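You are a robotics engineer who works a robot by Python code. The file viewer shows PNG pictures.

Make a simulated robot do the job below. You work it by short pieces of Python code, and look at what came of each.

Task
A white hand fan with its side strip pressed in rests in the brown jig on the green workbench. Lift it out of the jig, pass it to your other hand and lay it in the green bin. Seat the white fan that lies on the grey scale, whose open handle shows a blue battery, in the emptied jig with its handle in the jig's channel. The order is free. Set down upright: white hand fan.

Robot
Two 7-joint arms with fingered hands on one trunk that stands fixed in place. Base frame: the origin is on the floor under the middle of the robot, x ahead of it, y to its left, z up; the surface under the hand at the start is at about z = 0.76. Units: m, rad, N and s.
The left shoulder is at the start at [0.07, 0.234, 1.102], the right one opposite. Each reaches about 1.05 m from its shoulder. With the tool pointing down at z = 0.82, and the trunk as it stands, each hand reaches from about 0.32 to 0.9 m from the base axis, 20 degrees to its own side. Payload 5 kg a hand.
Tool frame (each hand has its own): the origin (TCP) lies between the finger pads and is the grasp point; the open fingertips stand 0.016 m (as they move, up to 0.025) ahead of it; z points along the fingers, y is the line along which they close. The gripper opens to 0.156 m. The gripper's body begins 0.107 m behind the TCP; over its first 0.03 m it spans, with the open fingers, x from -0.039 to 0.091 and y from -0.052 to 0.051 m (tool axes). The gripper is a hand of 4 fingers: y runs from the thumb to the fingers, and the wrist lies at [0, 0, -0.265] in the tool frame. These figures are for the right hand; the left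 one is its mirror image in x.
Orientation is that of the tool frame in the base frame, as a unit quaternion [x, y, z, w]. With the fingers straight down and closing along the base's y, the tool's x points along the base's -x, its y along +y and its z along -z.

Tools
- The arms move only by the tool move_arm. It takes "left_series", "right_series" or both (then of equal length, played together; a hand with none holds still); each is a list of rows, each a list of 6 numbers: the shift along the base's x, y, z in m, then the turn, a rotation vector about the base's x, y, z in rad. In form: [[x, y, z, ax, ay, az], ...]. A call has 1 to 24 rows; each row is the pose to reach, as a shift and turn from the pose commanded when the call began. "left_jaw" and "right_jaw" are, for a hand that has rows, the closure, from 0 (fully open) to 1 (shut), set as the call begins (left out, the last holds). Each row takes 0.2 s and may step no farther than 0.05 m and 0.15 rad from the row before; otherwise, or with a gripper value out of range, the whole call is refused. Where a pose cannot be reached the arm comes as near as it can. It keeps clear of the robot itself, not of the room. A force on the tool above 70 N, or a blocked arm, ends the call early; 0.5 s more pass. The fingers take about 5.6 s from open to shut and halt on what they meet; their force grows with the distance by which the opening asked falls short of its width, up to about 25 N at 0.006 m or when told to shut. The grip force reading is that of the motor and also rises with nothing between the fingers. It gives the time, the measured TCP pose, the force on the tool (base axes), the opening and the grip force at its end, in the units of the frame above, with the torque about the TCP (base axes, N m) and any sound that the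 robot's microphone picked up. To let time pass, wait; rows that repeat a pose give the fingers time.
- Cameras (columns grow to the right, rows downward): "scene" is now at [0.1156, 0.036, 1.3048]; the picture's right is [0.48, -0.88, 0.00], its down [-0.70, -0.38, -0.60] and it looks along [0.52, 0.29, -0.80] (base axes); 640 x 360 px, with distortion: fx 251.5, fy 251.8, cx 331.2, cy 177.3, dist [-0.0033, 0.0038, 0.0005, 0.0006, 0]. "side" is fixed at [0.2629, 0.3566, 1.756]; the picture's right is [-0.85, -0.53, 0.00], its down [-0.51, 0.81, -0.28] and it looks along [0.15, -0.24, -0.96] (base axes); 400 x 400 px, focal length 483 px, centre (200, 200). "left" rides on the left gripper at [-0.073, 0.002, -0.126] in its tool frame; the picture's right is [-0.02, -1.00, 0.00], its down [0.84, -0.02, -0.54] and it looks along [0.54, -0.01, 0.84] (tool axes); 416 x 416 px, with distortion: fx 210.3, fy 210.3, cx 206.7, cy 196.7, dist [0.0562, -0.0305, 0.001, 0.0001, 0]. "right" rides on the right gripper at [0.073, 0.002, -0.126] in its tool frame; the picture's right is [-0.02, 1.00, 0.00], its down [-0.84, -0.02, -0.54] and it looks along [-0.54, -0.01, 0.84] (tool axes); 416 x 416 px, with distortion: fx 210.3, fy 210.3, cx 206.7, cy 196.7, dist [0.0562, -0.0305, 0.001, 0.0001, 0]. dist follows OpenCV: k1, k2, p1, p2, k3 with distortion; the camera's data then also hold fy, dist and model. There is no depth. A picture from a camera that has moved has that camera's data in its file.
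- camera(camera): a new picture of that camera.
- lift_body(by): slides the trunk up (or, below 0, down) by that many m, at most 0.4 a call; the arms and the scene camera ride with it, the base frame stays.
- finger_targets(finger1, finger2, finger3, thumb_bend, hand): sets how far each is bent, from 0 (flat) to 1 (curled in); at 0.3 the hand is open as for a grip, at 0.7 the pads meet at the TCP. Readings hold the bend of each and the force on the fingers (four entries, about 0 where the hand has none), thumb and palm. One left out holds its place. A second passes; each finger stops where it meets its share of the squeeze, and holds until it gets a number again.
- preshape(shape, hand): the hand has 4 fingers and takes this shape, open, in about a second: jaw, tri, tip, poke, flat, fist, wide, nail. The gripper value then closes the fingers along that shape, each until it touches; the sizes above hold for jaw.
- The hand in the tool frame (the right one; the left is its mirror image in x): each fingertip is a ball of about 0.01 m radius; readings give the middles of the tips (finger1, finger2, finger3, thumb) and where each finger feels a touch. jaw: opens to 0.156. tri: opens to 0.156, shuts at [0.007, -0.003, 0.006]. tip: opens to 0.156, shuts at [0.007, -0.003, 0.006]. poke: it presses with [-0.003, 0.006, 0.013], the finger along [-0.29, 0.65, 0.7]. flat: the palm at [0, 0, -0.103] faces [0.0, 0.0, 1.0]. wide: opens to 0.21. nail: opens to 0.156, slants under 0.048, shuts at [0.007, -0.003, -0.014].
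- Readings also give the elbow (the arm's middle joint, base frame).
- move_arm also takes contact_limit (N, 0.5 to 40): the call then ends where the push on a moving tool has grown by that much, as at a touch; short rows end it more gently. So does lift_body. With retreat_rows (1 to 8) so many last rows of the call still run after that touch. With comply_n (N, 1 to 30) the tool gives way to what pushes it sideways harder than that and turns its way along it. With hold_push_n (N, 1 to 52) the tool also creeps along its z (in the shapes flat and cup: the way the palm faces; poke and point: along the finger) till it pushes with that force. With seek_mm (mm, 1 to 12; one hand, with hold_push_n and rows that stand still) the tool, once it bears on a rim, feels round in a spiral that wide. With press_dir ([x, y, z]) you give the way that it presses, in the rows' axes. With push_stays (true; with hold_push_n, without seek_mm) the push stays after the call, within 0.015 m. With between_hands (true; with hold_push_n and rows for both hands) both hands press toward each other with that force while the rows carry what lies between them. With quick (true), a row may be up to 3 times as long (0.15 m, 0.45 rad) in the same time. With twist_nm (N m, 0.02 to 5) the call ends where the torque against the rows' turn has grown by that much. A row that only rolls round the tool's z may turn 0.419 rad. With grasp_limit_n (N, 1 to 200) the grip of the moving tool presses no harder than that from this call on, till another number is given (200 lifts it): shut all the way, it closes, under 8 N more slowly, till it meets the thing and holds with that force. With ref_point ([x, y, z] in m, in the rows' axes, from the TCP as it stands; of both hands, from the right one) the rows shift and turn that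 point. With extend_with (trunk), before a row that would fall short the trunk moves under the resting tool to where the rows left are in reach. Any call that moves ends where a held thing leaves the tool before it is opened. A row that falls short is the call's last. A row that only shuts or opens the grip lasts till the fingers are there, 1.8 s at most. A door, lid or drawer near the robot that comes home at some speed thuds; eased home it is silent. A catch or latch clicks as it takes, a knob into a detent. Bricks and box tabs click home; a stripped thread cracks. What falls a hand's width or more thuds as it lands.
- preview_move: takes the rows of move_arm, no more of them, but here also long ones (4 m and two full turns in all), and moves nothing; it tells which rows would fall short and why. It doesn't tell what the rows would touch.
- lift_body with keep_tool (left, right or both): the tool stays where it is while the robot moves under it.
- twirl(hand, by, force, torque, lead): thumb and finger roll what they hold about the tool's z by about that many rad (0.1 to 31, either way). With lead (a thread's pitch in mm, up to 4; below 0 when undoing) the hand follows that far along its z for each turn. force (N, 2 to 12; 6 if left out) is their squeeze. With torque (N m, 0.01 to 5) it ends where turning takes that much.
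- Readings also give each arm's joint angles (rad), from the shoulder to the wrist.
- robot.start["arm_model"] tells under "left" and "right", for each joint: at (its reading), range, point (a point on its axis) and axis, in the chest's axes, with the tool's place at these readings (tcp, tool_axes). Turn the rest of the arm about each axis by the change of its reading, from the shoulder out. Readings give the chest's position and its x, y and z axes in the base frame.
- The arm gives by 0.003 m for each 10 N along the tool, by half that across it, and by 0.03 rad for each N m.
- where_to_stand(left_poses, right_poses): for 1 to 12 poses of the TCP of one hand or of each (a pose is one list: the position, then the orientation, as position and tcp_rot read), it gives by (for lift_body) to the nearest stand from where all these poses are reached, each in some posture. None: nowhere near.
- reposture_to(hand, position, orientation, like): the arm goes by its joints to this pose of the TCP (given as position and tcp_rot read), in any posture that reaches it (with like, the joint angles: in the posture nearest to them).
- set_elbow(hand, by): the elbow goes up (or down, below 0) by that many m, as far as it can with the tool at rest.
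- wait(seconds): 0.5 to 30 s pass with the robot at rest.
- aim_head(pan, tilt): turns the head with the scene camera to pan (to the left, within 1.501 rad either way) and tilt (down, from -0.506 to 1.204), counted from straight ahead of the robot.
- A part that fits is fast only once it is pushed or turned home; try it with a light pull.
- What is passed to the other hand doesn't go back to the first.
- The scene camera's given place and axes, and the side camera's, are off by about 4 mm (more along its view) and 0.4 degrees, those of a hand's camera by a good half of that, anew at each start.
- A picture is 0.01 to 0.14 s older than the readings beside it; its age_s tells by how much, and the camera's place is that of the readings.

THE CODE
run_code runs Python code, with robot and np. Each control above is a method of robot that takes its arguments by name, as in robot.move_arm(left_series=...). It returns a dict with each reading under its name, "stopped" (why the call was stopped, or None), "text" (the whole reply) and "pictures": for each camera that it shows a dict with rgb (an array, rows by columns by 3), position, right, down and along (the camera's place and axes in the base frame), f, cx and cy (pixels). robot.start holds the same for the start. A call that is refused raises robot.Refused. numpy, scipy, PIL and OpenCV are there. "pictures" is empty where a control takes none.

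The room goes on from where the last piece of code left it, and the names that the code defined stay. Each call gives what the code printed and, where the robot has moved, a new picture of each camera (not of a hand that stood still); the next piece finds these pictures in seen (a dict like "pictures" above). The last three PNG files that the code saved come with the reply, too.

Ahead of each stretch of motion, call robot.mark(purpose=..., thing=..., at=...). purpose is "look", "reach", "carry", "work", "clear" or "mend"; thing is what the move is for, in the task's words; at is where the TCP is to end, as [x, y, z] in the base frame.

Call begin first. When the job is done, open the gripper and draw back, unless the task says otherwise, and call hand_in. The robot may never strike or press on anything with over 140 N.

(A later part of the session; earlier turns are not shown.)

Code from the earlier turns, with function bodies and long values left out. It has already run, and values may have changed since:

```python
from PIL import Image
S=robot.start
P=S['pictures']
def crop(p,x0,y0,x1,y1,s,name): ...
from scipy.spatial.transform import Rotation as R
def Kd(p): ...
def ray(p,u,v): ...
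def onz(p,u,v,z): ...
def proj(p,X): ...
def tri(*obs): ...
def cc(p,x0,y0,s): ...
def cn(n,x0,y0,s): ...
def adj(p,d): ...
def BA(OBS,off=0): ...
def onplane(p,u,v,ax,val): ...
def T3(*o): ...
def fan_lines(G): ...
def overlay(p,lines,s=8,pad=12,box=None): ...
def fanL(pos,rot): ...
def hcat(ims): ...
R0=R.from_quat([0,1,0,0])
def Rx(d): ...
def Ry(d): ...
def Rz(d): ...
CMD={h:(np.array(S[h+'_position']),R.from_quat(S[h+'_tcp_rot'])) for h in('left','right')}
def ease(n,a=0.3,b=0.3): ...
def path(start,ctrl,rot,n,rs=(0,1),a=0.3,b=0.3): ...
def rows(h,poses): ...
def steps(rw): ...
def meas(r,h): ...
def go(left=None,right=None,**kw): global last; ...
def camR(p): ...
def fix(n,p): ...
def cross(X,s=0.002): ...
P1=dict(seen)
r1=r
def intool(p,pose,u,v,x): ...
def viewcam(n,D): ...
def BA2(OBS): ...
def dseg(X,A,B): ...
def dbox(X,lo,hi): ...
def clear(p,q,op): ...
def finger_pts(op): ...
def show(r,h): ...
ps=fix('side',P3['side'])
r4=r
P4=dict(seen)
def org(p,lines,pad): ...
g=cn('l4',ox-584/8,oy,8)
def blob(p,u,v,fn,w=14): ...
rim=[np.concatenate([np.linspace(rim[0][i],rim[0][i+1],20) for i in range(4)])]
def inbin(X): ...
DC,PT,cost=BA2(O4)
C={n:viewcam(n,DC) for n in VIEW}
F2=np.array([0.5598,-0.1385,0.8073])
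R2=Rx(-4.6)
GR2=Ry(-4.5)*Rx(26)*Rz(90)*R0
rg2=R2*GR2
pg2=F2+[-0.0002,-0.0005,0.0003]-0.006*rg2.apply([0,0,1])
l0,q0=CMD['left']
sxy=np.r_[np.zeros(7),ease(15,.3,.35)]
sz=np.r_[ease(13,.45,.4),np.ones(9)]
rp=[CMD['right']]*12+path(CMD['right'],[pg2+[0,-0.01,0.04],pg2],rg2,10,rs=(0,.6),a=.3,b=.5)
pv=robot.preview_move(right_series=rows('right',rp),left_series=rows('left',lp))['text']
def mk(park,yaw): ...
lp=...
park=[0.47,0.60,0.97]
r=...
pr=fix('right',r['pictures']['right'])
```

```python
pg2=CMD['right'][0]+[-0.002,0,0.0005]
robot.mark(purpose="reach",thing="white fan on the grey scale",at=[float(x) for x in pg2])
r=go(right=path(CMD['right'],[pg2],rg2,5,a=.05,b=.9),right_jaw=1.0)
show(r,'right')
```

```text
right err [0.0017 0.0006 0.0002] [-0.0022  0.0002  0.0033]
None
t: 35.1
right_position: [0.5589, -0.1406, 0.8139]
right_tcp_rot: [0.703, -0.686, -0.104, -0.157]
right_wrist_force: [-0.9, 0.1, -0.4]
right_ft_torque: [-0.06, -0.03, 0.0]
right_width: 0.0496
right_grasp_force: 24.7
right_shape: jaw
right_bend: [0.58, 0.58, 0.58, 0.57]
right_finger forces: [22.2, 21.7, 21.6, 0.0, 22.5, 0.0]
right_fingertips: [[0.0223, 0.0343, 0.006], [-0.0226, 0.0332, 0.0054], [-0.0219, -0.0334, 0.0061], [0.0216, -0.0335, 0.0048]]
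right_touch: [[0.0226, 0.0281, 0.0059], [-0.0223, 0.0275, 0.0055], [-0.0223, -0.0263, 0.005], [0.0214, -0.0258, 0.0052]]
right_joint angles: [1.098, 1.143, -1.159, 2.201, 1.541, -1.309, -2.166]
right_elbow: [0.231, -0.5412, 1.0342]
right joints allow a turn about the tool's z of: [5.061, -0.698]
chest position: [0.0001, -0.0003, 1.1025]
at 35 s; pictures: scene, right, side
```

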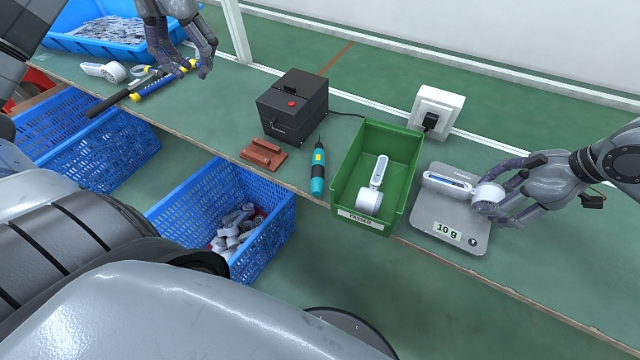

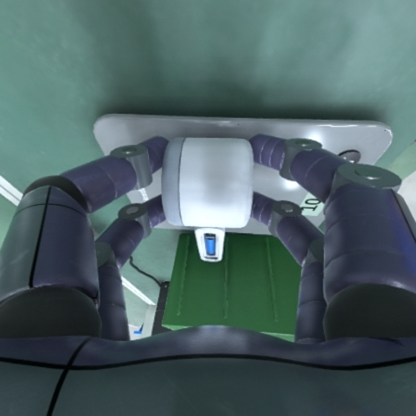

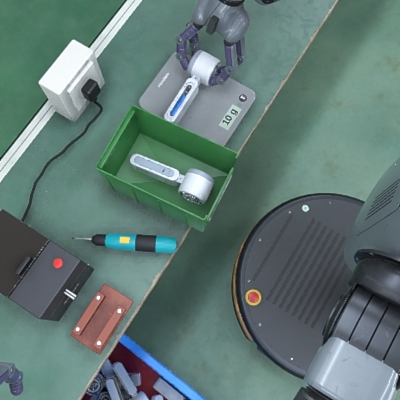

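```python
GRIP2=meas(r,'right')
p0,q0=CMD['right'];seat=np.array([0.4447,0.337,0.7975]);hov=seat+[0,0,0.034];rs_=Rz(0.1)*GR2
N=24;top=0.965
sy=np.r_[np.zeros(5),ease(16,.3,.35),np.ones(3)];sx=np.r_[np.zeros(4),ease(14,.3,.35),np.ones(6)]
z=p0[2]+(top-p0[2])*np.r_[ease(8,.4,.5),np.ones(16)]+(hov[2]-top)*np.r_[np.zeros(16),ease(8,.5,.45)]
rv=(rs_*q0.inv()).as_rotvec();su=np.r_[0,ease(10),np.ones(13)]
rp=[(np.array([p0[0]+a_*(hov[0]-p0[0]),p0[1]+b_*(hov[1]-p0[1]),zz]),R.from_rotvec(rv*u)*q0) for a_,b_,zz,u in zip(sx,sy,z,su)]
fanT=GRIP2[1].inv().apply(np.concatenate(fanL(F2,R2))-GRIP2[0])
for p,q in rp:
    X=q.apply(fanT)+p;Xf,rr=finger_pts(0.049);Xf=q.apply(Xf)+p
    print(p,round(dbox(X,[.36,.034,.7],[.615,.195,.883]).min(),3),round((dbox(Xf,[.36,.03,.7],[.615,.195,.883])-rr).min(),3),round(dbox(X,[.494,.355,.7],[.7,.478,.9]).min(),3),clear(p,q,0.049))
print(steps(rows('right',rp)))
print(robot.preview_move(right_series=rows('right',rp))['text'])
```

```text
[ 0.5572 -0.1412  0.819 ] 0.019 0.138 0.34 [0.4643 0.3408 0.0338 0.285 ]
[ 0.5572 -0.1412  0.8352] 0.019 0.138 0.34 [0.4643 0.343  0.0499 0.2857]
[ 0.5572 -0.1412  0.862 ] 0.019 0.138 0.34 [0.4643 0.3481 0.0766 0.2891]
[ 0.5572 -0.1412  0.8962] 0.021 0.139 0.34 [0.4648 0.3574 0.1106 0.2966]
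[ 0.5558 -0.1412  0.9263] 0.023 0.145 0.342 [0.4668 0.3674 0.1405 0.3061]
[ 0.5515 -0.1366  0.9478] 0.036 0.148 0.337 [0.4647 0.371  0.1618 0.3101]
[ 0.5444 -0.1227  0.9607] 0.047 0.142 0.324 [0.4531 0.3632 0.1745 0.3032]
[ 0.5345 -0.0997  0.965 ] 0.053 0.126 0.302 [0.4316 0.3436 0.1786 0.2849]
[ 0.5227 -0.0674  0.965 ] 0.055 0.102 0.27 [0.4006 0.3147 0.1784 0.2572]
[ 0.5108 -0.0261  0.965 ] 0.056 0.08 0.229 [0.3604 0.2798 0.1783 0.2234]
[0.4989 0.0182 0.965 ] 0.047 0.061 0.185 [0.3176 0.2452 0.1783 0.1907]
[0.487  0.0625 0.965 ] 0.046 0.054 0.142 [0.2753 0.2144 0.1783 0.1637]
[0.4751 0.1068 0.965 ] 0.046 0.054 0.102 [0.2338 0.1889 0.1783 0.1453]
[0.4641 0.151  0.965 ] 0.046 0.054 0.067 [0.194  0.1684 0.1783 0.1391]
[0.4556 0.1953 0.965 ] 0.046 0.054 0.048 [0.1568 0.1504 0.1783 0.1391]
[0.4496 0.2382 0.965 ] 0.058 0.059 0.049 [0.1249 0.1429 0.1783 0.1391]
[0.4459 0.2737 0.961 ] 0.078 0.076 0.049 [0.1007 0.1399 0.1743 0.1351]
[0.4447 0.3014 0.9491] 0.094 0.091 0.042 [0.0789 0.1335 0.1624 0.1232]
[0.4447 0.3212 0.9292] 0.105 0.098 0.023 [0.0573 0.1168 0.1425 0.1038]
[0.4447 0.333  0.9014] 0.111 0.095 0.021 [0.0367 0.093  0.1147 0.0785]
[0.4447 0.337  0.8712] 0.115 0.085 0.021 [0.0196 0.0668 0.0845 0.0519]
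[0.4447 0.337  0.8492] 0.115 0.074 0.021 [0.0133 0.0481 0.0625 0.0344]
[0.4447 0.337  0.8359] 0.115 0.068 0.021 [0.0132 0.0379 0.0492 0.0272]
[0.4447 0.337  0.8315] 0.115 0.066 0.021 [0.0132 0.0347 0.0448 0.0259]
(np.float64(0.04584876892639675), np.float64(0.011472014876033337))
every row is in reach
right fingertips at the last pose, as now bent (base frame): [[0.412, 0.321, 0.814], [0.412, 0.36, 0.833], [0.477, 0.36, 0.838], [0.479, 0.32, 0.82]]
at 35 s; pictures: scene, side
```

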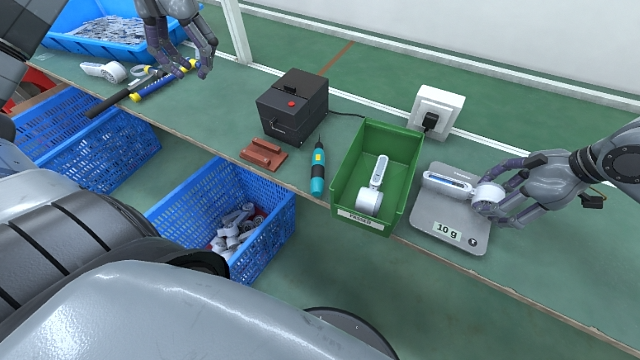

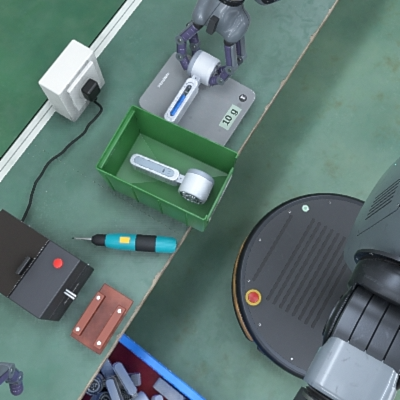

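```python
robot.mark(purpose="carry",thing="white fan with the blue battery",at=[float(x) for x in seat])
r=go(right=rp);show(r,'right')
```

```text
right err [0.0012 0.0027 0.0013] [-0.0013 -0.0014 -0.0014]
None
t: 40.4
right_position: [0.4459, 0.3397, 0.8328]
right_tcp_rot: [0.695, -0.682, -0.131, -0.186]
right_wrist_force: [0.1, 0.3, -1.3]
right_ft_torque: [-0.08, 0.0, 0.0]
right_width: 0.0496
right_grasp_force: 25.4
right_shape: jaw
right_bend: [0.58, 0.58, 0.58, 0.57]
right_finger forces: [21.8, 22.2, 21.5, 0.0, 22.5, 0.1]
right_fingertips: [[0.0223, 0.0343, 0.006], [-0.0226, 0.0332, 0.0054], [-0.0219, -0.0334, 0.0061], [0.0216, -0.0335, 0.0048]]
right_touch: [[0.0216, 0.0285, 0.0064], [-0.0219, 0.0269, 0.0059], [-0.0225, -0.0269, 0.0058], [0.022, -0.0262, 0.0041]]
right_joint angles: [1.353, 0.024, -1.529, 1.813, 1.197, -1.227, -1.363]
right_elbow: [0.4131, -0.2077, 1.0261]
right joints allow a turn about the tool's z of: [4.363, -1.571]
chest position: [0.0008, -0.0007, 1.1022]
at 40 s; pictures: scene, right, side
```

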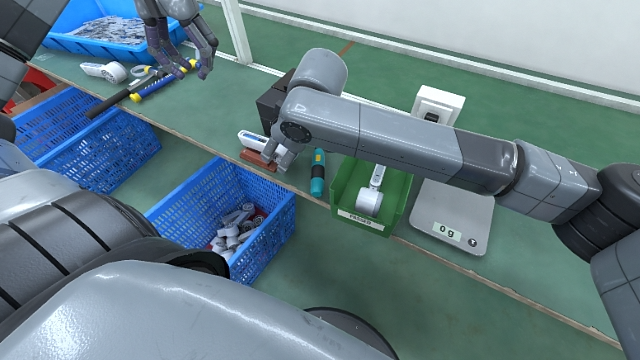

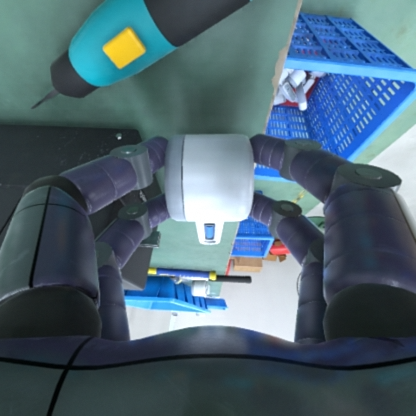

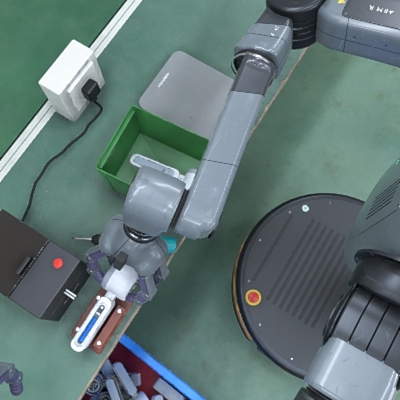

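```python
r6=r;P6=dict(seen);pt,rt=meas(r,'right')
P6['left']=robot.camera(camera='left')['pictures']['left']
Fh=pt+rt.apply(GRIP2[1].inv().apply(F2+[-0.0005,0,0.0005]-GRIP2[0]));Rh=rt*GRIP2[1].inv()*R2
print(Fh,Rh.as_euler('xyz',degrees=True))
scr=sum([cross(PT[k]) for k in PT if k.startswith('scr')],[])
Fh2=Fh+[0,-0.001,-0.003];Rh2=Rx(-5.5)*Rh
hcat([overlay(fix(n,P6[n]),fanL(Fh,Rh)+scr,s=s,pad=8) for n,s in(('scene',8),('side',7),('right',5))]).save('a.png')
hcat([overlay(fix(n,P6[n]),fanL(Fh2,Rh2)+scr,s=s,pad=8) for n,s in(('scene',8),('side',7),('right',5))]).save('b.png')
```

```text
[0.4463 0.3423 0.8269] [ 0.0512 -0.0744 -0.1696]
at 40 s; pictures: a.png, b.png
```

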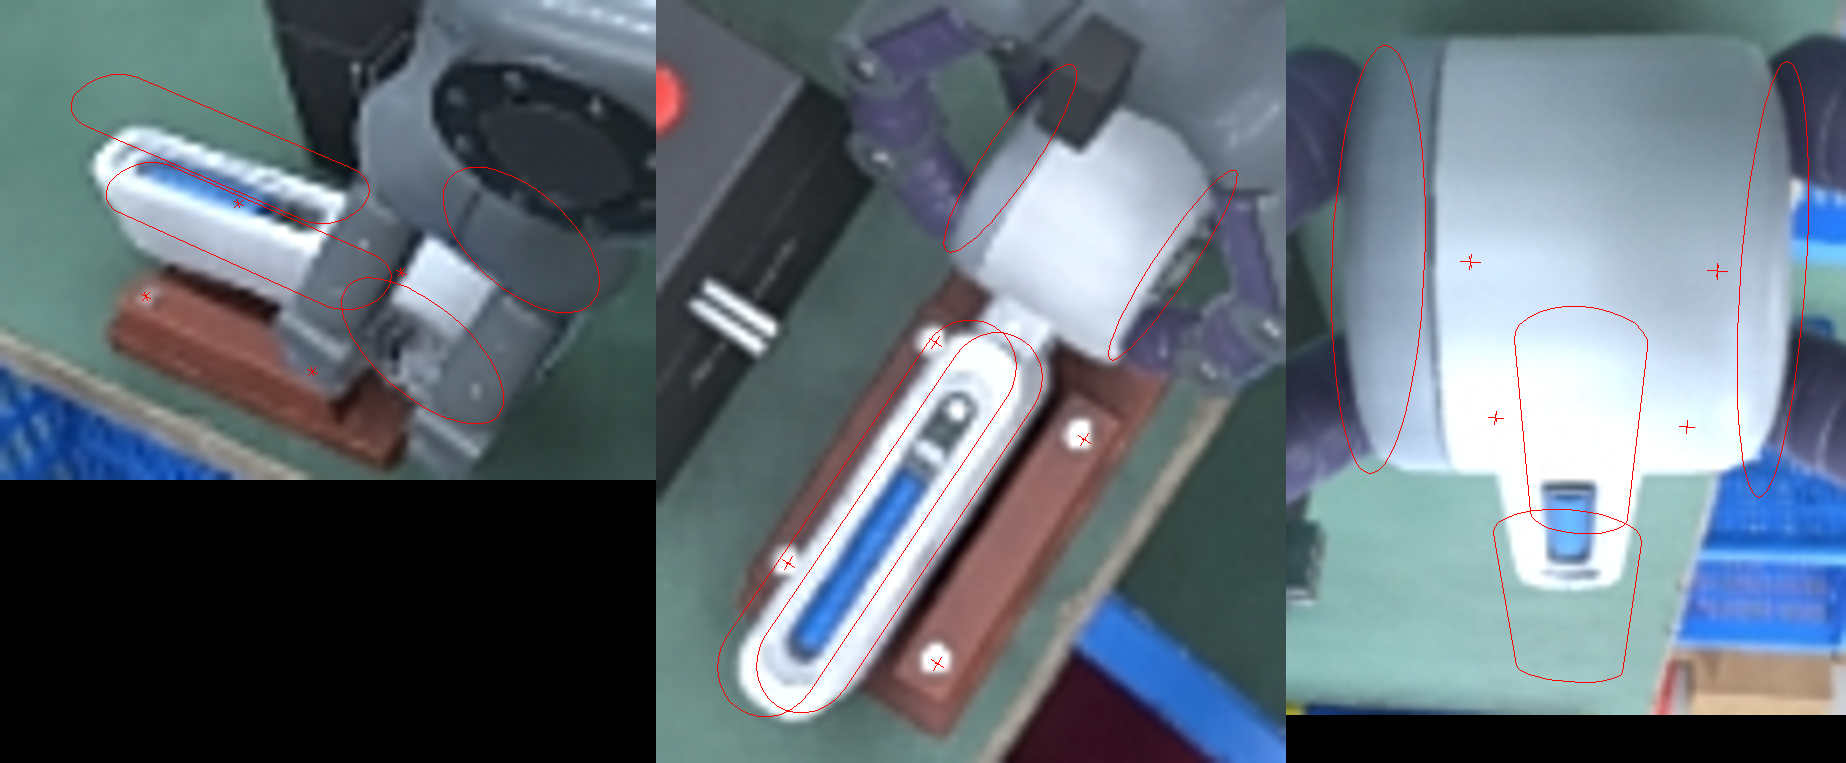

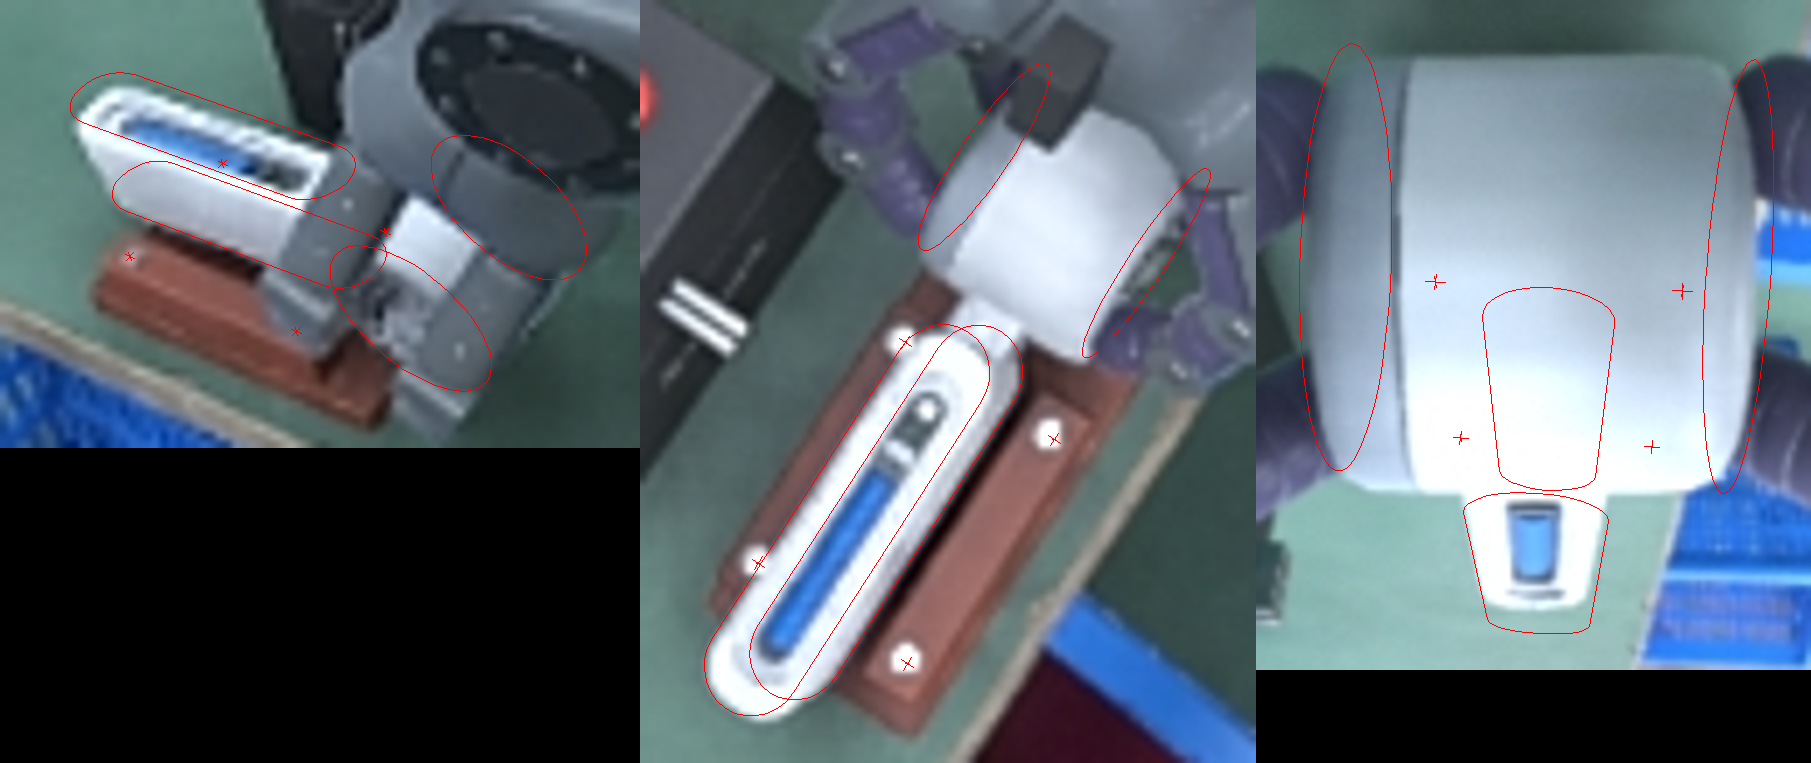

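```python
Fh2=Fh+[-0.0003,0.0005,-0.0025];Rh2=Rz(0.2)*Rx(-8.3)*Rh
hcat([overlay(fix(n,P6[n]),fanL(Fh2,Rh2)+scr,s=s,pad=8) for n,s in(('scene',8),('side',7),('right',5))]).save('a.png')
def boxl(lo,hi):
    import itertools
    V=np.array(list(itertools.product(*zip(lo,hi))));return [V[[i,j]] for i in range(8) for j in range(i) if bin(i^j).count('1')==1]
cb=boxl([0.05,-0.012,-0.15],[0.091,0.012,-0.107])
ims=[]
for rr_,PP,n in((r4,P4,'scene'),(r1,P1,'scene'),(S,P,'side')):
    p_,q_=meas(rr_,'right');ims.append(overlay(fix(n,PP[n]),[q_.apply(l)+p_ for l in cb],s=10,pad=12))
hcat(ims).save('b.png')
d=[Image.fromarray(np.clip(np.abs(P6[n]['rgb'].astype(int)-P[n]['rgb'].astype(int))*4,0,255).astype(np.uint8)) for n in('side','scene')]
hcat([i.resize((int(i.width*1.8),int(i.height*1.8))) for i in d]).save('c.png')
```

```text
at 40 s; pictures: a.png, b.png, c.png
```

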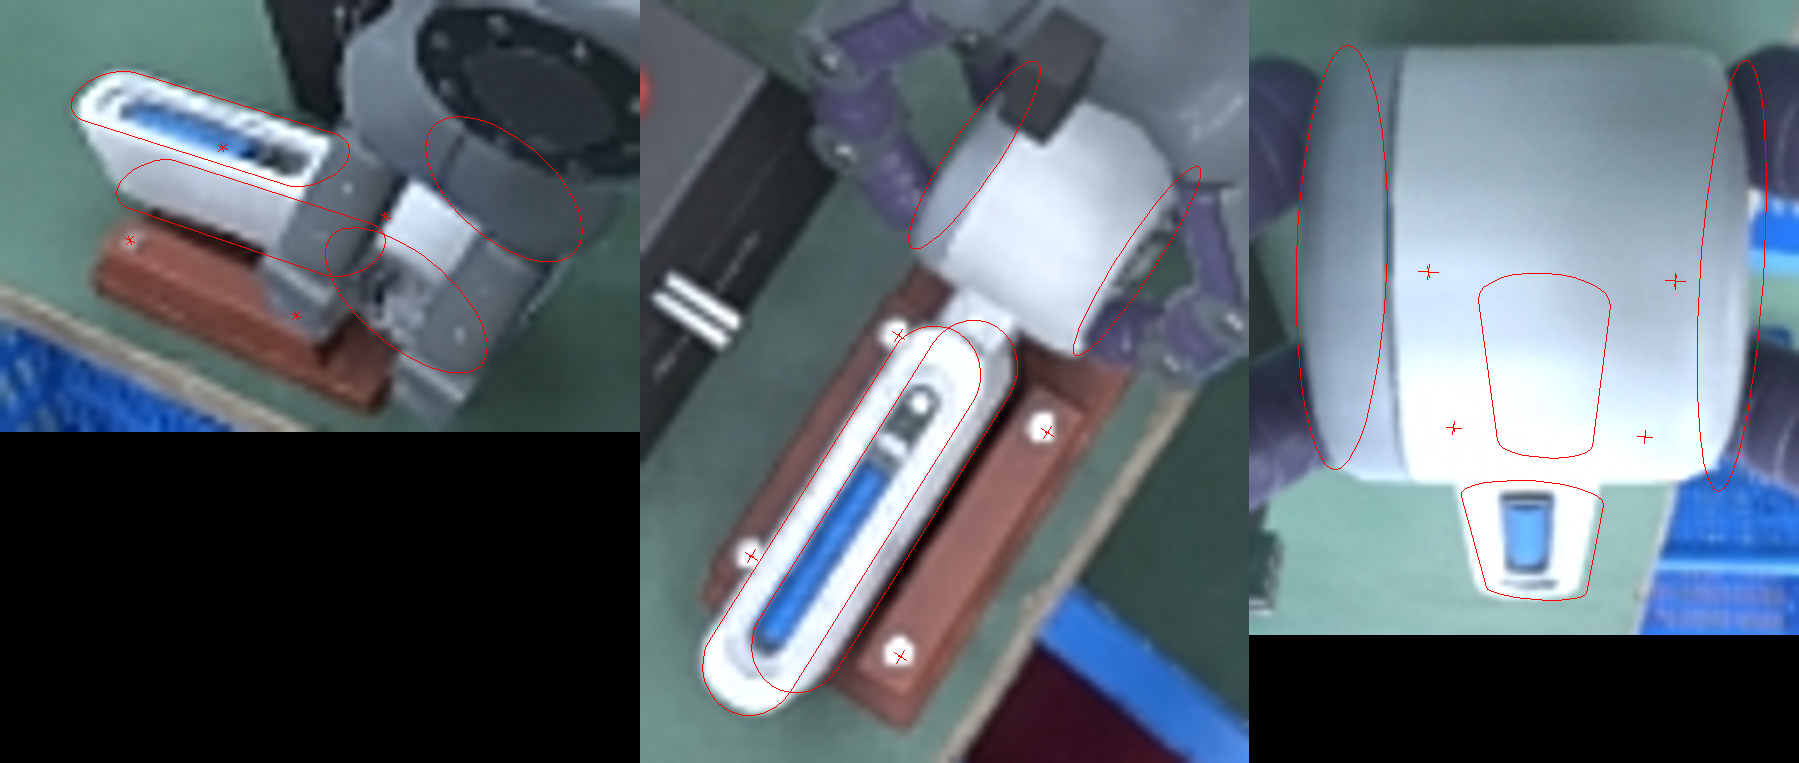

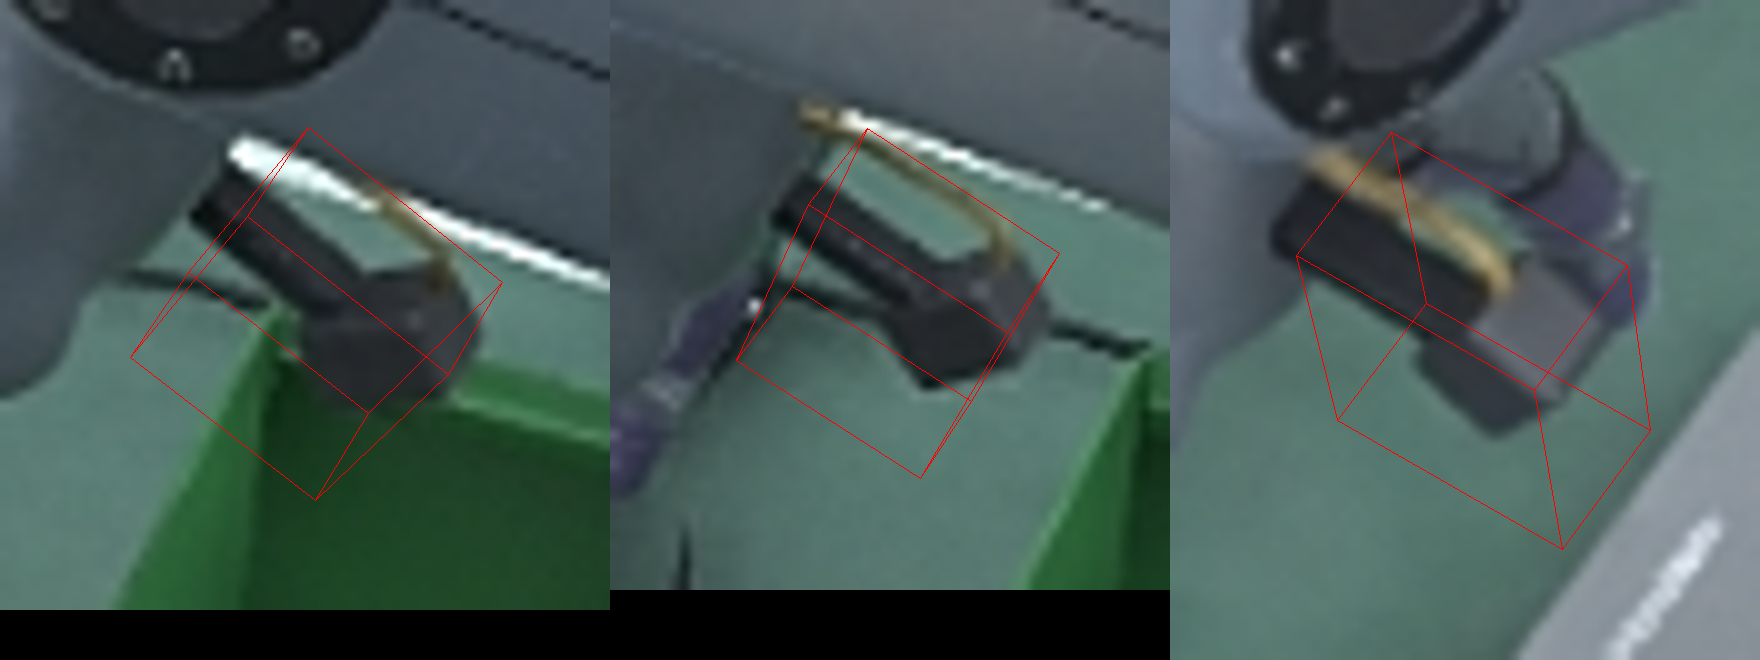

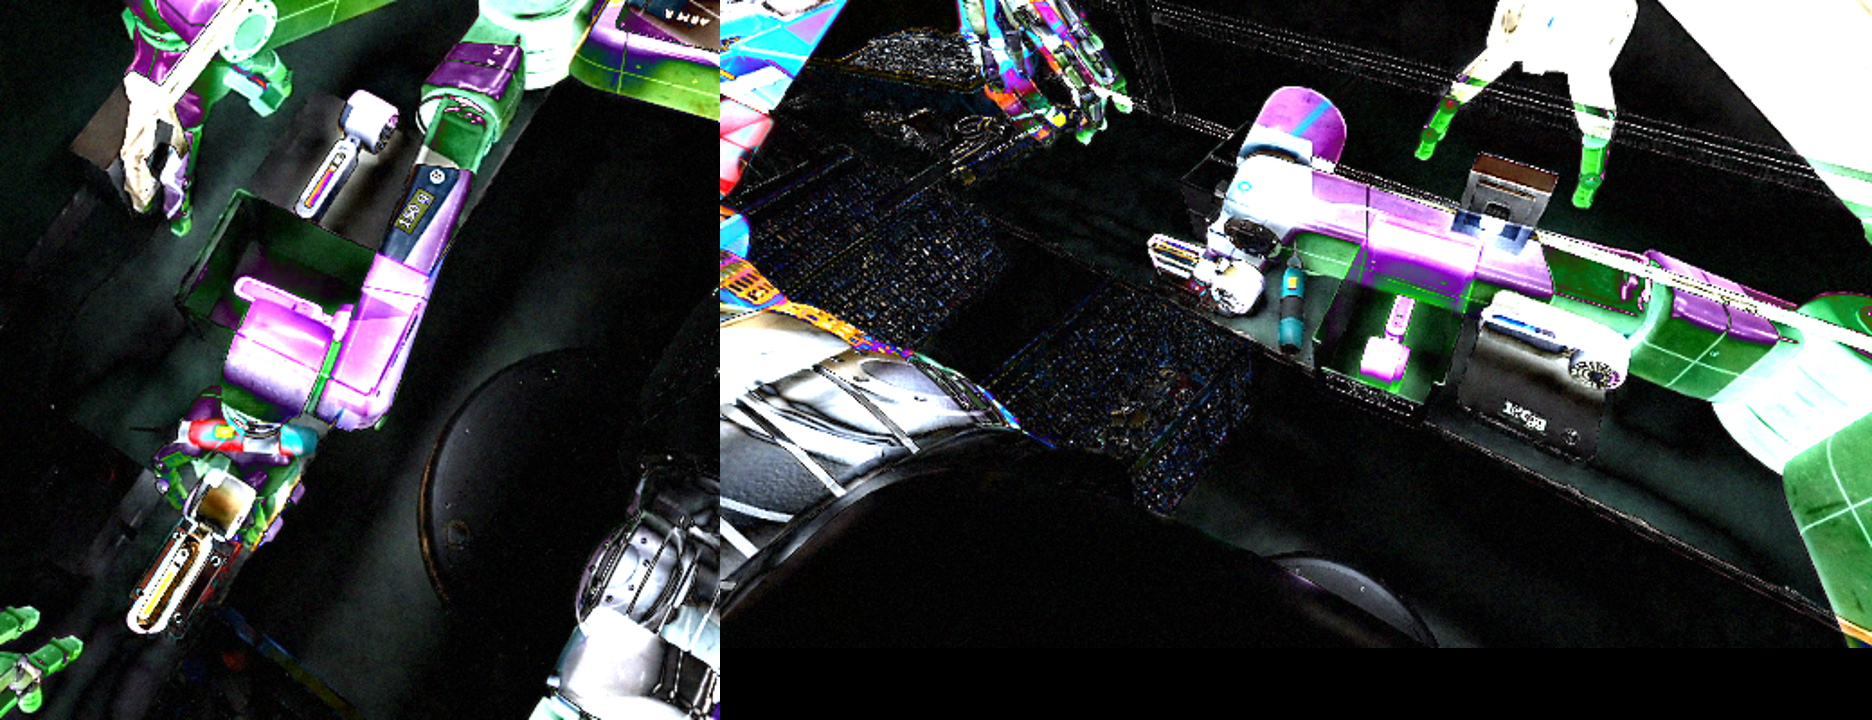

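```python
for uv in[(728,846),(1075,846),(690,56),(1118,64)]:print('base',onz(C['l4'],*g(*uv)[1:],0.771))
for uv in[(795,125),(1007,130),(806,750),(992,750)]:print('rail',onz(C['l4'],*g(*uv)[1:],0.786))
print('fan1 head y ~',PT['neckdot1'][1]-0.034,'fan2 neck-head',PT['neckdot2']-F2)
p4=fix('right',P4['right'])
im=p4['rgb'].astype(int)
for u in(60,120,180,240,300):
    col=im[:80,u];v=np.nonzero((col[:,1]-col[:,2])>38)[0].max()+.5
    print(u,v,onz(p4,u,v,0.8795))
cam=np.array([[0.094,y,-0.139] for y in(-.01,.012)]+[[0.083,y,-0.121] for y in(-.01,.012)])
for th in(29,30,31,32):
    q=Rz(0.1)*Rx(th-26)*GR2;p=np.array([0.4447,0.338,0.800]);print(th,(q.apply(cam)+p)[:2].ravel(),clear(p,q,0.061)[:3])
```

```text
base [0.4119 0.3655 0.771 ]
base [0.4811 0.3675 0.771 ]
base [0.4102 0.4842 0.771 ]
base [0.4786 0.4852 0.771 ]
rail [0.4278 0.4747 0.786 ]
rail [0.4608 0.475  0.786 ]
rail [0.4285 0.3859 0.786 ]
rail [0.463  0.3869 0.786 ]
fan1 head y ~ 0.3402866373659994 fan2 neck-head [0.0003 0.035  0.0089]
60 38.5 [0.5331 0.1916 0.8795]
120 29.5 [0.498  0.1873 0.8795]
180 22.5 [0.4657 0.1841 0.8795]
240 14.5 [0.4356 0.1809 0.8795]
300 6.5 [0.4076 0.1778 0.8795]
29 [0.4484 0.1884 0.8765 0.4264 0.1884 0.8748] [0.0092 0.0131 0.012 ]
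30 [0.4484 0.1871 0.8739 0.4264 0.1871 0.8722] [0.0095 0.0128 0.0117]
31 [0.4484 0.1858 0.8713 0.4264 0.1859 0.8695] [0.0097 0.0125 0.0114]
32 [0.4484 0.1846 0.8686 0.4264 0.1847 0.8669] [0.0099 0.0122 0.0111]
at 40 s; pictures: none, as the robot has not moved
```

```python
seat=np.array([0.4448,0.3375,0.799]);rs_=Rz(0.1)*Rx(5)*GR2
robot.mark(purpose="carry",thing="white fan with the blue battery",at=[float(x) for x in seat])
r=go(right=path(CMD['right'],[seat],rs_,10,rs=(0,.55),a=.1,b=.4),contact_limit=4)
show(r,'right')
```

```text
right err [0.001  0.0001 0.0151] [ 0.015  -0.0058  0.0015]
stopped in row 7 (right hand): the force on the tool changed by as much as was asked; the commanded pose now lies on the row's line, as far along as the tool got
t: 42.2
right_position: [0.4458, 0.3376, 0.8141]
right_tcp_rot: [0.686, -0.673, -0.165, -0.223]
right_wrist_force: [-0.2, 0.4, 0.7]
right_ft_torque: [0.24, -0.02, -0.02]
right_width: 0.05
right_grasp_force: 24.8
right_shape: jaw
right_bend: [0.58, 0.58, 0.58, 0.57]
right_finger forces: [21.5, 24.9, 24.1, 0.0, 22.4, 0.0]
right_fingertips: [[0.0223, 0.0343, 0.006], [-0.0213, 0.0328, 0.0056], [-0.0218, -0.0325, 0.0049], [0.0216, -0.0335, 0.0048]]
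right_touch: [[0.0222, 0.0278, 0.0059], [-0.0217, 0.0269, 0.0054], [-0.0219, -0.0269, 0.0053], [0.0219, -0.026, 0.0047]]
right_joint angles: [1.288, 0.096, -1.557, 1.868, 1.105, -1.11, -1.36]
right_elbow: [0.4074, -0.2343, 1.0036]
right joints allow a turn about the tool's z of: [3.84, -1.745]
chest position: [0.0006, -0.0008, 1.1022]
stopped in row 7 (right hand): the force on the tool changed by as much as was asked; the commanded pose now lies on the row's line, as far along as the tool got
at 42 s; pictures: scene, right, side
```

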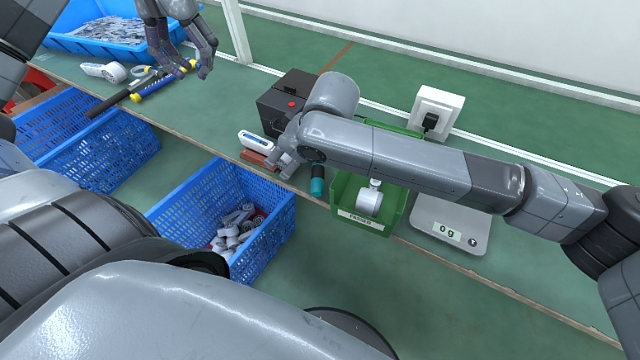

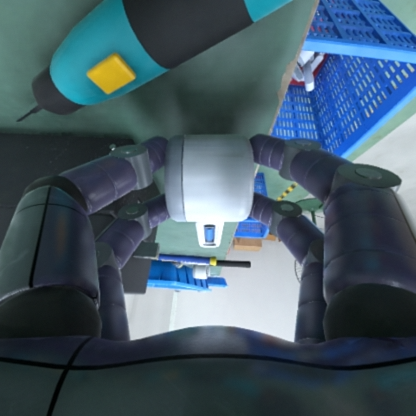

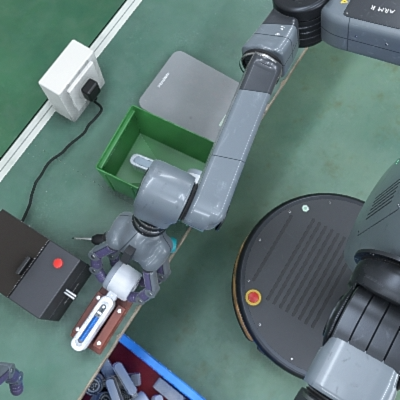

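```python
r7=r;P7=dict(seen);pt7,rt7=meas(r,'right');pt6,rt6=meas(r6,'right')
P7['left']=robot.camera(camera='left')['pictures']['left']
F7=pt7+(rt7*rt6.inv()).apply(Fh2-pt6);R7=Rx(1.2)*rt7*rt6.inv()*Rh2
print(F7,R7.as_euler('xyz',degrees=True))
rails=boxl([0.4115,0.386,0.771],[0.4283,0.475,0.786])+boxl([0.4617,0.386,0.771],[0.4785,0.475,0.786])
hcat([overlay(fix(n,P7[n]),fanL(F7,R7)+scr,s=s,pad=8) for n,s in(('scene',8),('side',7),('right',5))]).save('a.png')
def cr(p,box,s):return Image.fromarray(p['rgb']).crop(box).resize((int((box[2]-box[0])*s),int((box[3]-box[1])*s)),Image.LANCZOS)
hcat([cr(p['side'],(65,280,135,360),9) for p in(P,P4,P7)]).save('b.png')
hcat([cr(P7['scene'],(230,120,300,180),11),cr(P7['left'],(260,120,400,220),7)]).save('c.png')
```

```text
[0.4459 0.3415 0.8061] [-1.1169 -0.3558  0.195 ]
at 42 s; pictures: a.png, b.png, c.png
```

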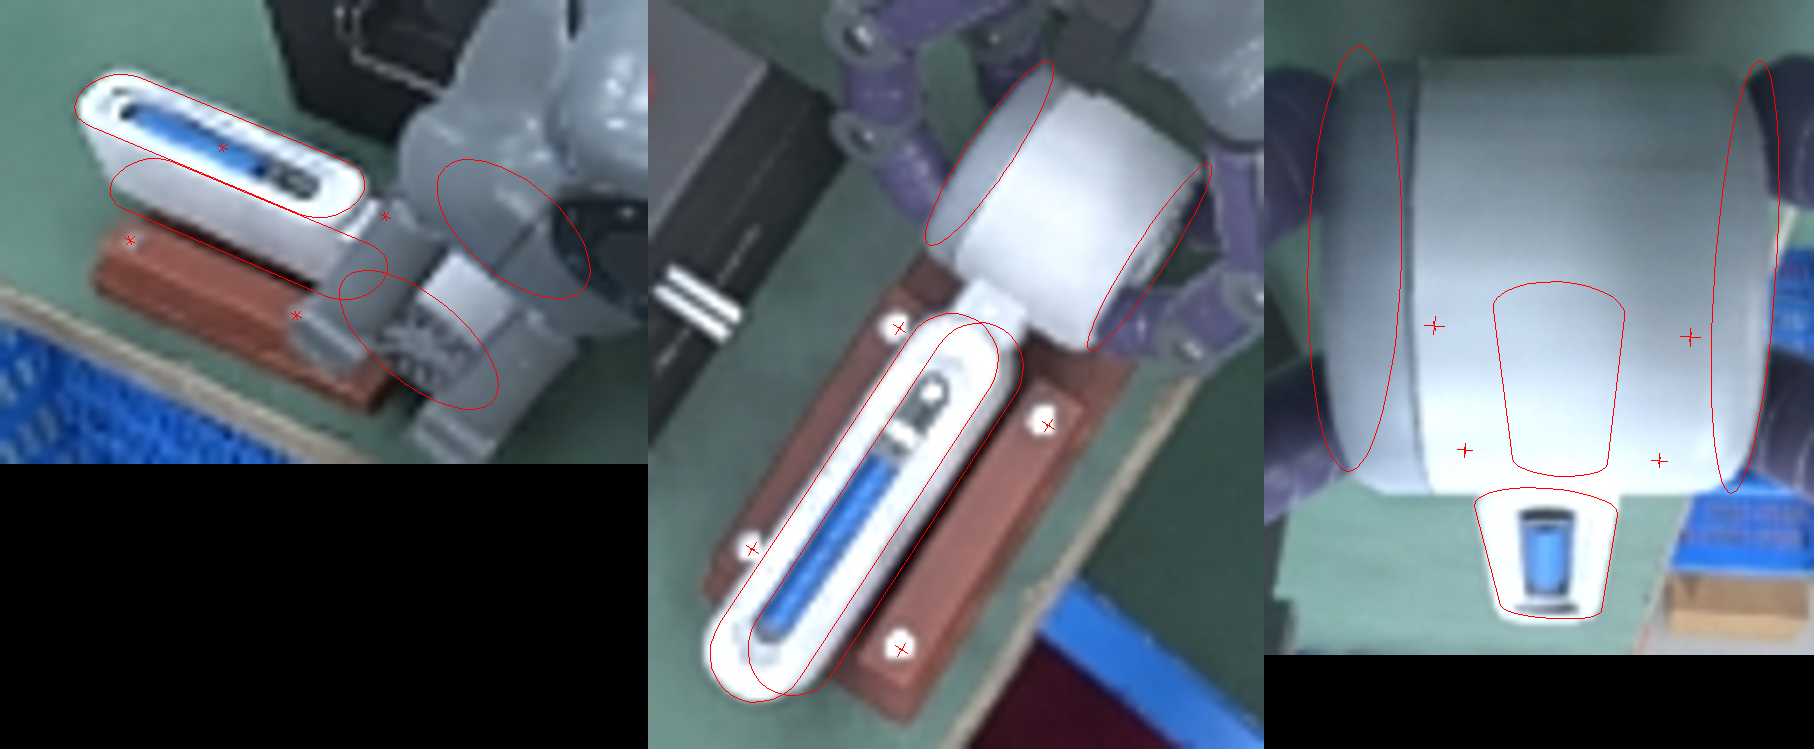

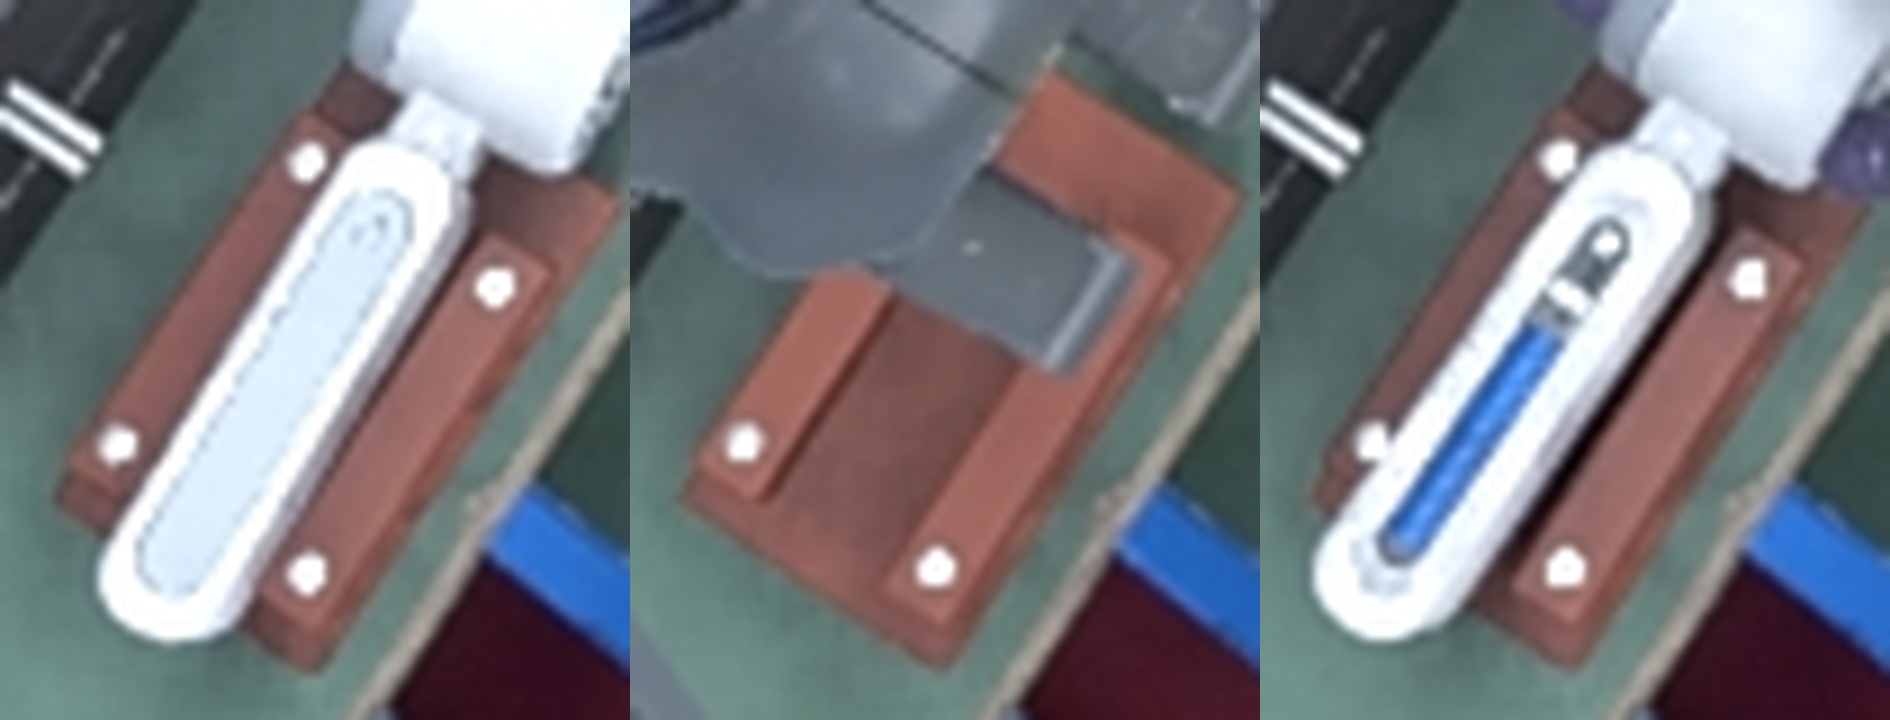

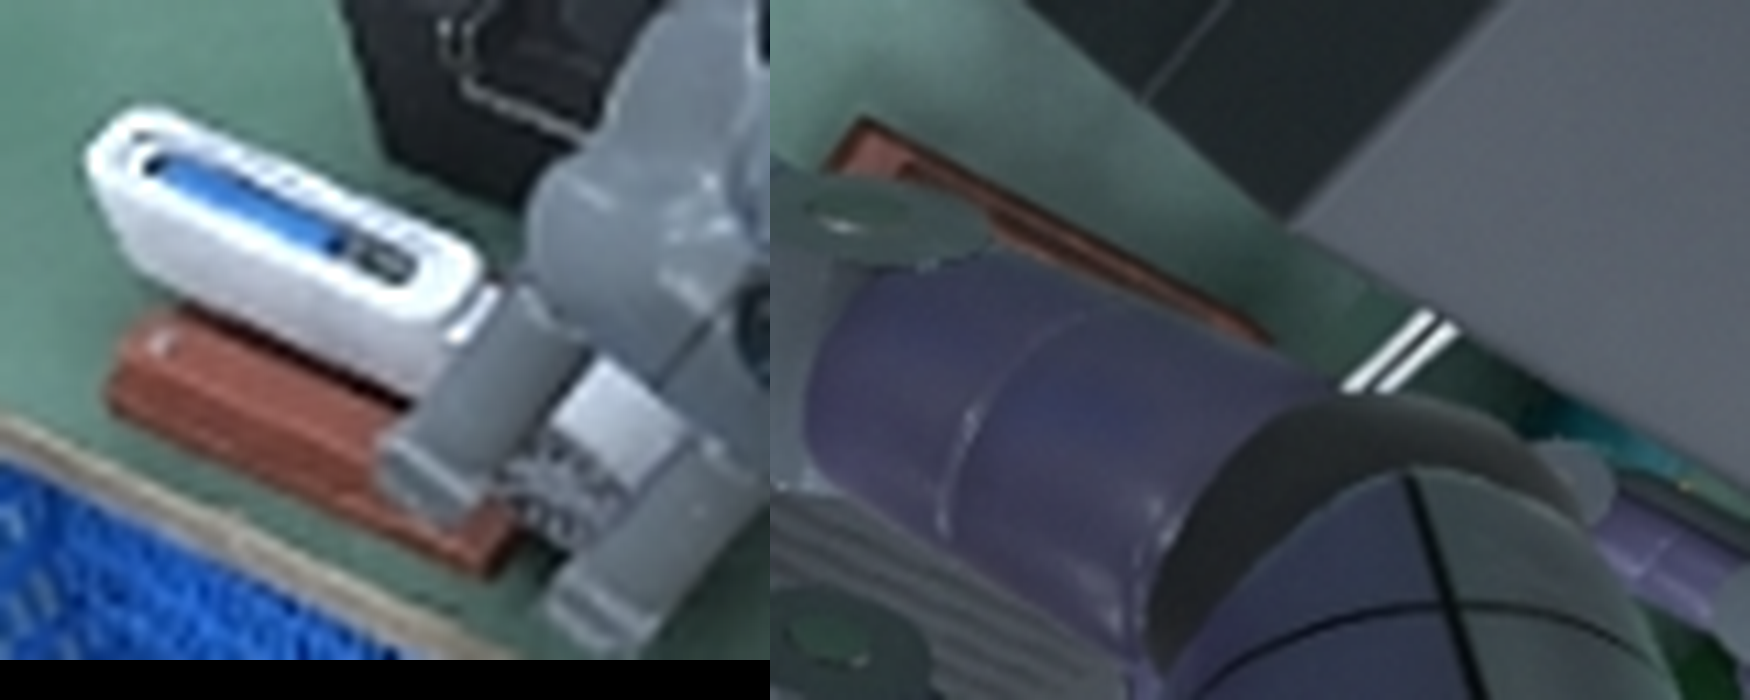

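```python
CMD['right']=(np.array([0.44475,0.3373,0.8141]),rs_)
rs2=Rz(0.45)*rs_
seat=np.array([0.4422,0.3372,0.799])
robot.mark(purpose="mend",thing="white fan with the blue battery",at=[float(x) for x in seat])
w=[(np.array([0.4432,0.3373,0.8175]),Rz(0.3)*rs_),(np.array([0.4422,0.3372,0.818]),rs2)]
w+=path(w[-1],[seat],rs2,7,a=.25,b=.4)
r=go(right=w,contact_limit=4)
show(r,'right')
```

```text
right err [ 0.0008 -0.0003  0.0034] [0.0031 0.0009 0.0009]
stopped in row 9 (right hand): the force on the tool changed by as much as was asked; the commanded pose now lies on the row's line, as far along as the tool got
t: 44.6
right_position: [0.443, 0.3369, 0.8024]
right_tcp_rot: [0.689, -0.672, -0.164, -0.216]
right_wrist_force: [0.8, -0.8, -0.4]
right_ft_torque: [0.16, 0.02, -0.03]
right_width: 0.05
right_grasp_force: 24.5
right_shape: jaw
right_bend: [0.58, 0.58, 0.58, 0.57]
right_finger forces: [21.5, 24.3, 23.2, 0.0, 22.6, 0.0]
right_fingertips: [[0.0223, 0.0343, 0.006], [-0.0213, 0.0328, 0.0056], [-0.022, -0.033, 0.0064], [0.0216, -0.0335, 0.0048]]
right_touch: [[0.0219, 0.0279, 0.0058], [-0.0221, 0.0274, 0.0051], [-0.0217, -0.0265, 0.0053], [0.0223, -0.0263, 0.0048]]
right_joint angles: [1.276, 0.093, -1.571, 1.857, 1.103, -1.105, -1.372]
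right_elbow: [0.4082, -0.2333, 1.0026]
right joints allow a turn about the tool's z of: [3.84, -1.745]
chest position: [0.0007, -0.0009, 1.1022]
stopped in row 9 (right hand): the force on the tool changed by as much as was asked; the commanded pose now lies on the row's line, as far along as the tool got
at 45 s; pictures: scene, right, side
```

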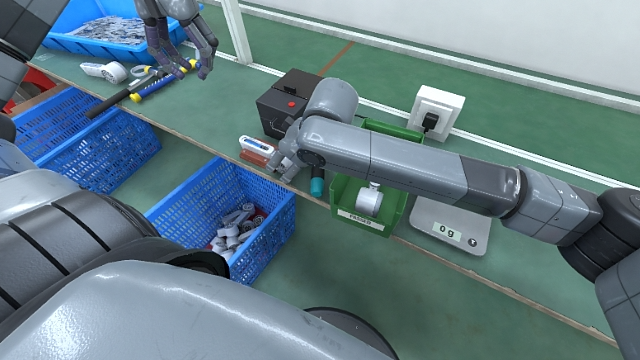

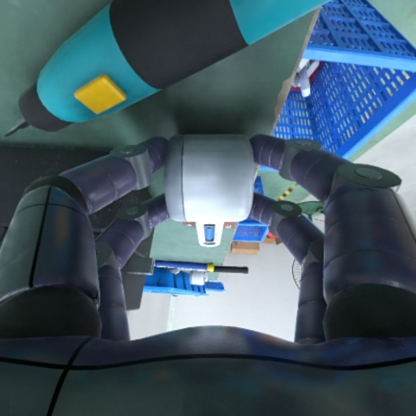

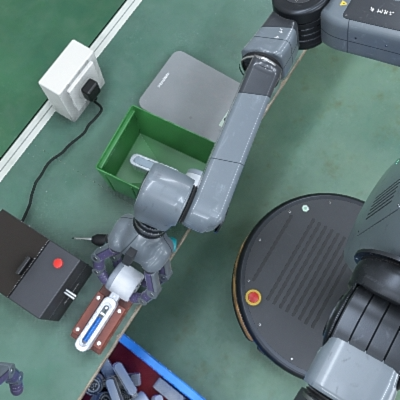

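```python
CMD['right']=(np.array([0.4422,0.3372,0.8024]),rs2)
up=np.array([0.4422,0.315,0.92])
robot.mark(purpose="clear",thing="white fan with the blue battery",at=[float(x) for x in up])
r=go(right=path(CMD['right'],[[0.4422,0.3372,0.8002]],rs2,3,a=.02,b=.95),right_jaw=0.585)
print(r['stopped'],r['right_width'],r['right_finger forces'],r.get('right_touch'),r['right_wrist_force'])
if r['right_width']>0.061 and max(r['right_finger forces'])<0.6:
    r=go(right=path(CMD['right'],[[0.4422,0.3372,0.875],up],rs2,8,a=.5,b=.25))
show(r,'right')
```

```text
right err [ 0.0006  0.0011 -0.0012] [ 0.      0.0013 -0.0006]
None 0.0644 [0.0, 0.0, 0.0, 0.0, 0.0, 0.1] None [0.6, -0.1, 0.5]
right err [-0.0004  0.0024 -0.0019] [ 0.      0.0013 -0.0006]
None
t: 47.8
right_position: [0.4418, 0.3174, 0.9181]
right_tcp_rot: [0.689, -0.673, -0.163, -0.215]
right_wrist_force: [-0.5, 0.4, -0.8]
right_ft_torque: [-0.02, -0.01, -0.02]
right_width: 0.0653
right_grasp_force: 0.0
right_shape: jaw
right_bend: [0.54, 0.54, 0.53, 0.53]
right_finger forces: [0.0, 0.0, 0.0, 0.0, 0.0, 0.0]
right_fingertips: [[0.0218, 0.0425, 0.0063], [-0.0219, 0.0412, 0.0067], [-0.022, -0.0421, 0.0064], [0.0226, -0.0421, 0.0067]]
right_joint angles: [1.393, 0.122, -1.389, 1.943, 1.274, -1.267, -1.365]
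right_elbow: [0.4169, -0.2434, 1.0456]
right joints allow a turn about the tool's z of: [4.712, -1.571]
chest position: [0.0007, -0.0007, 1.1022]
at 48 s; pictures: scene, right, side
```

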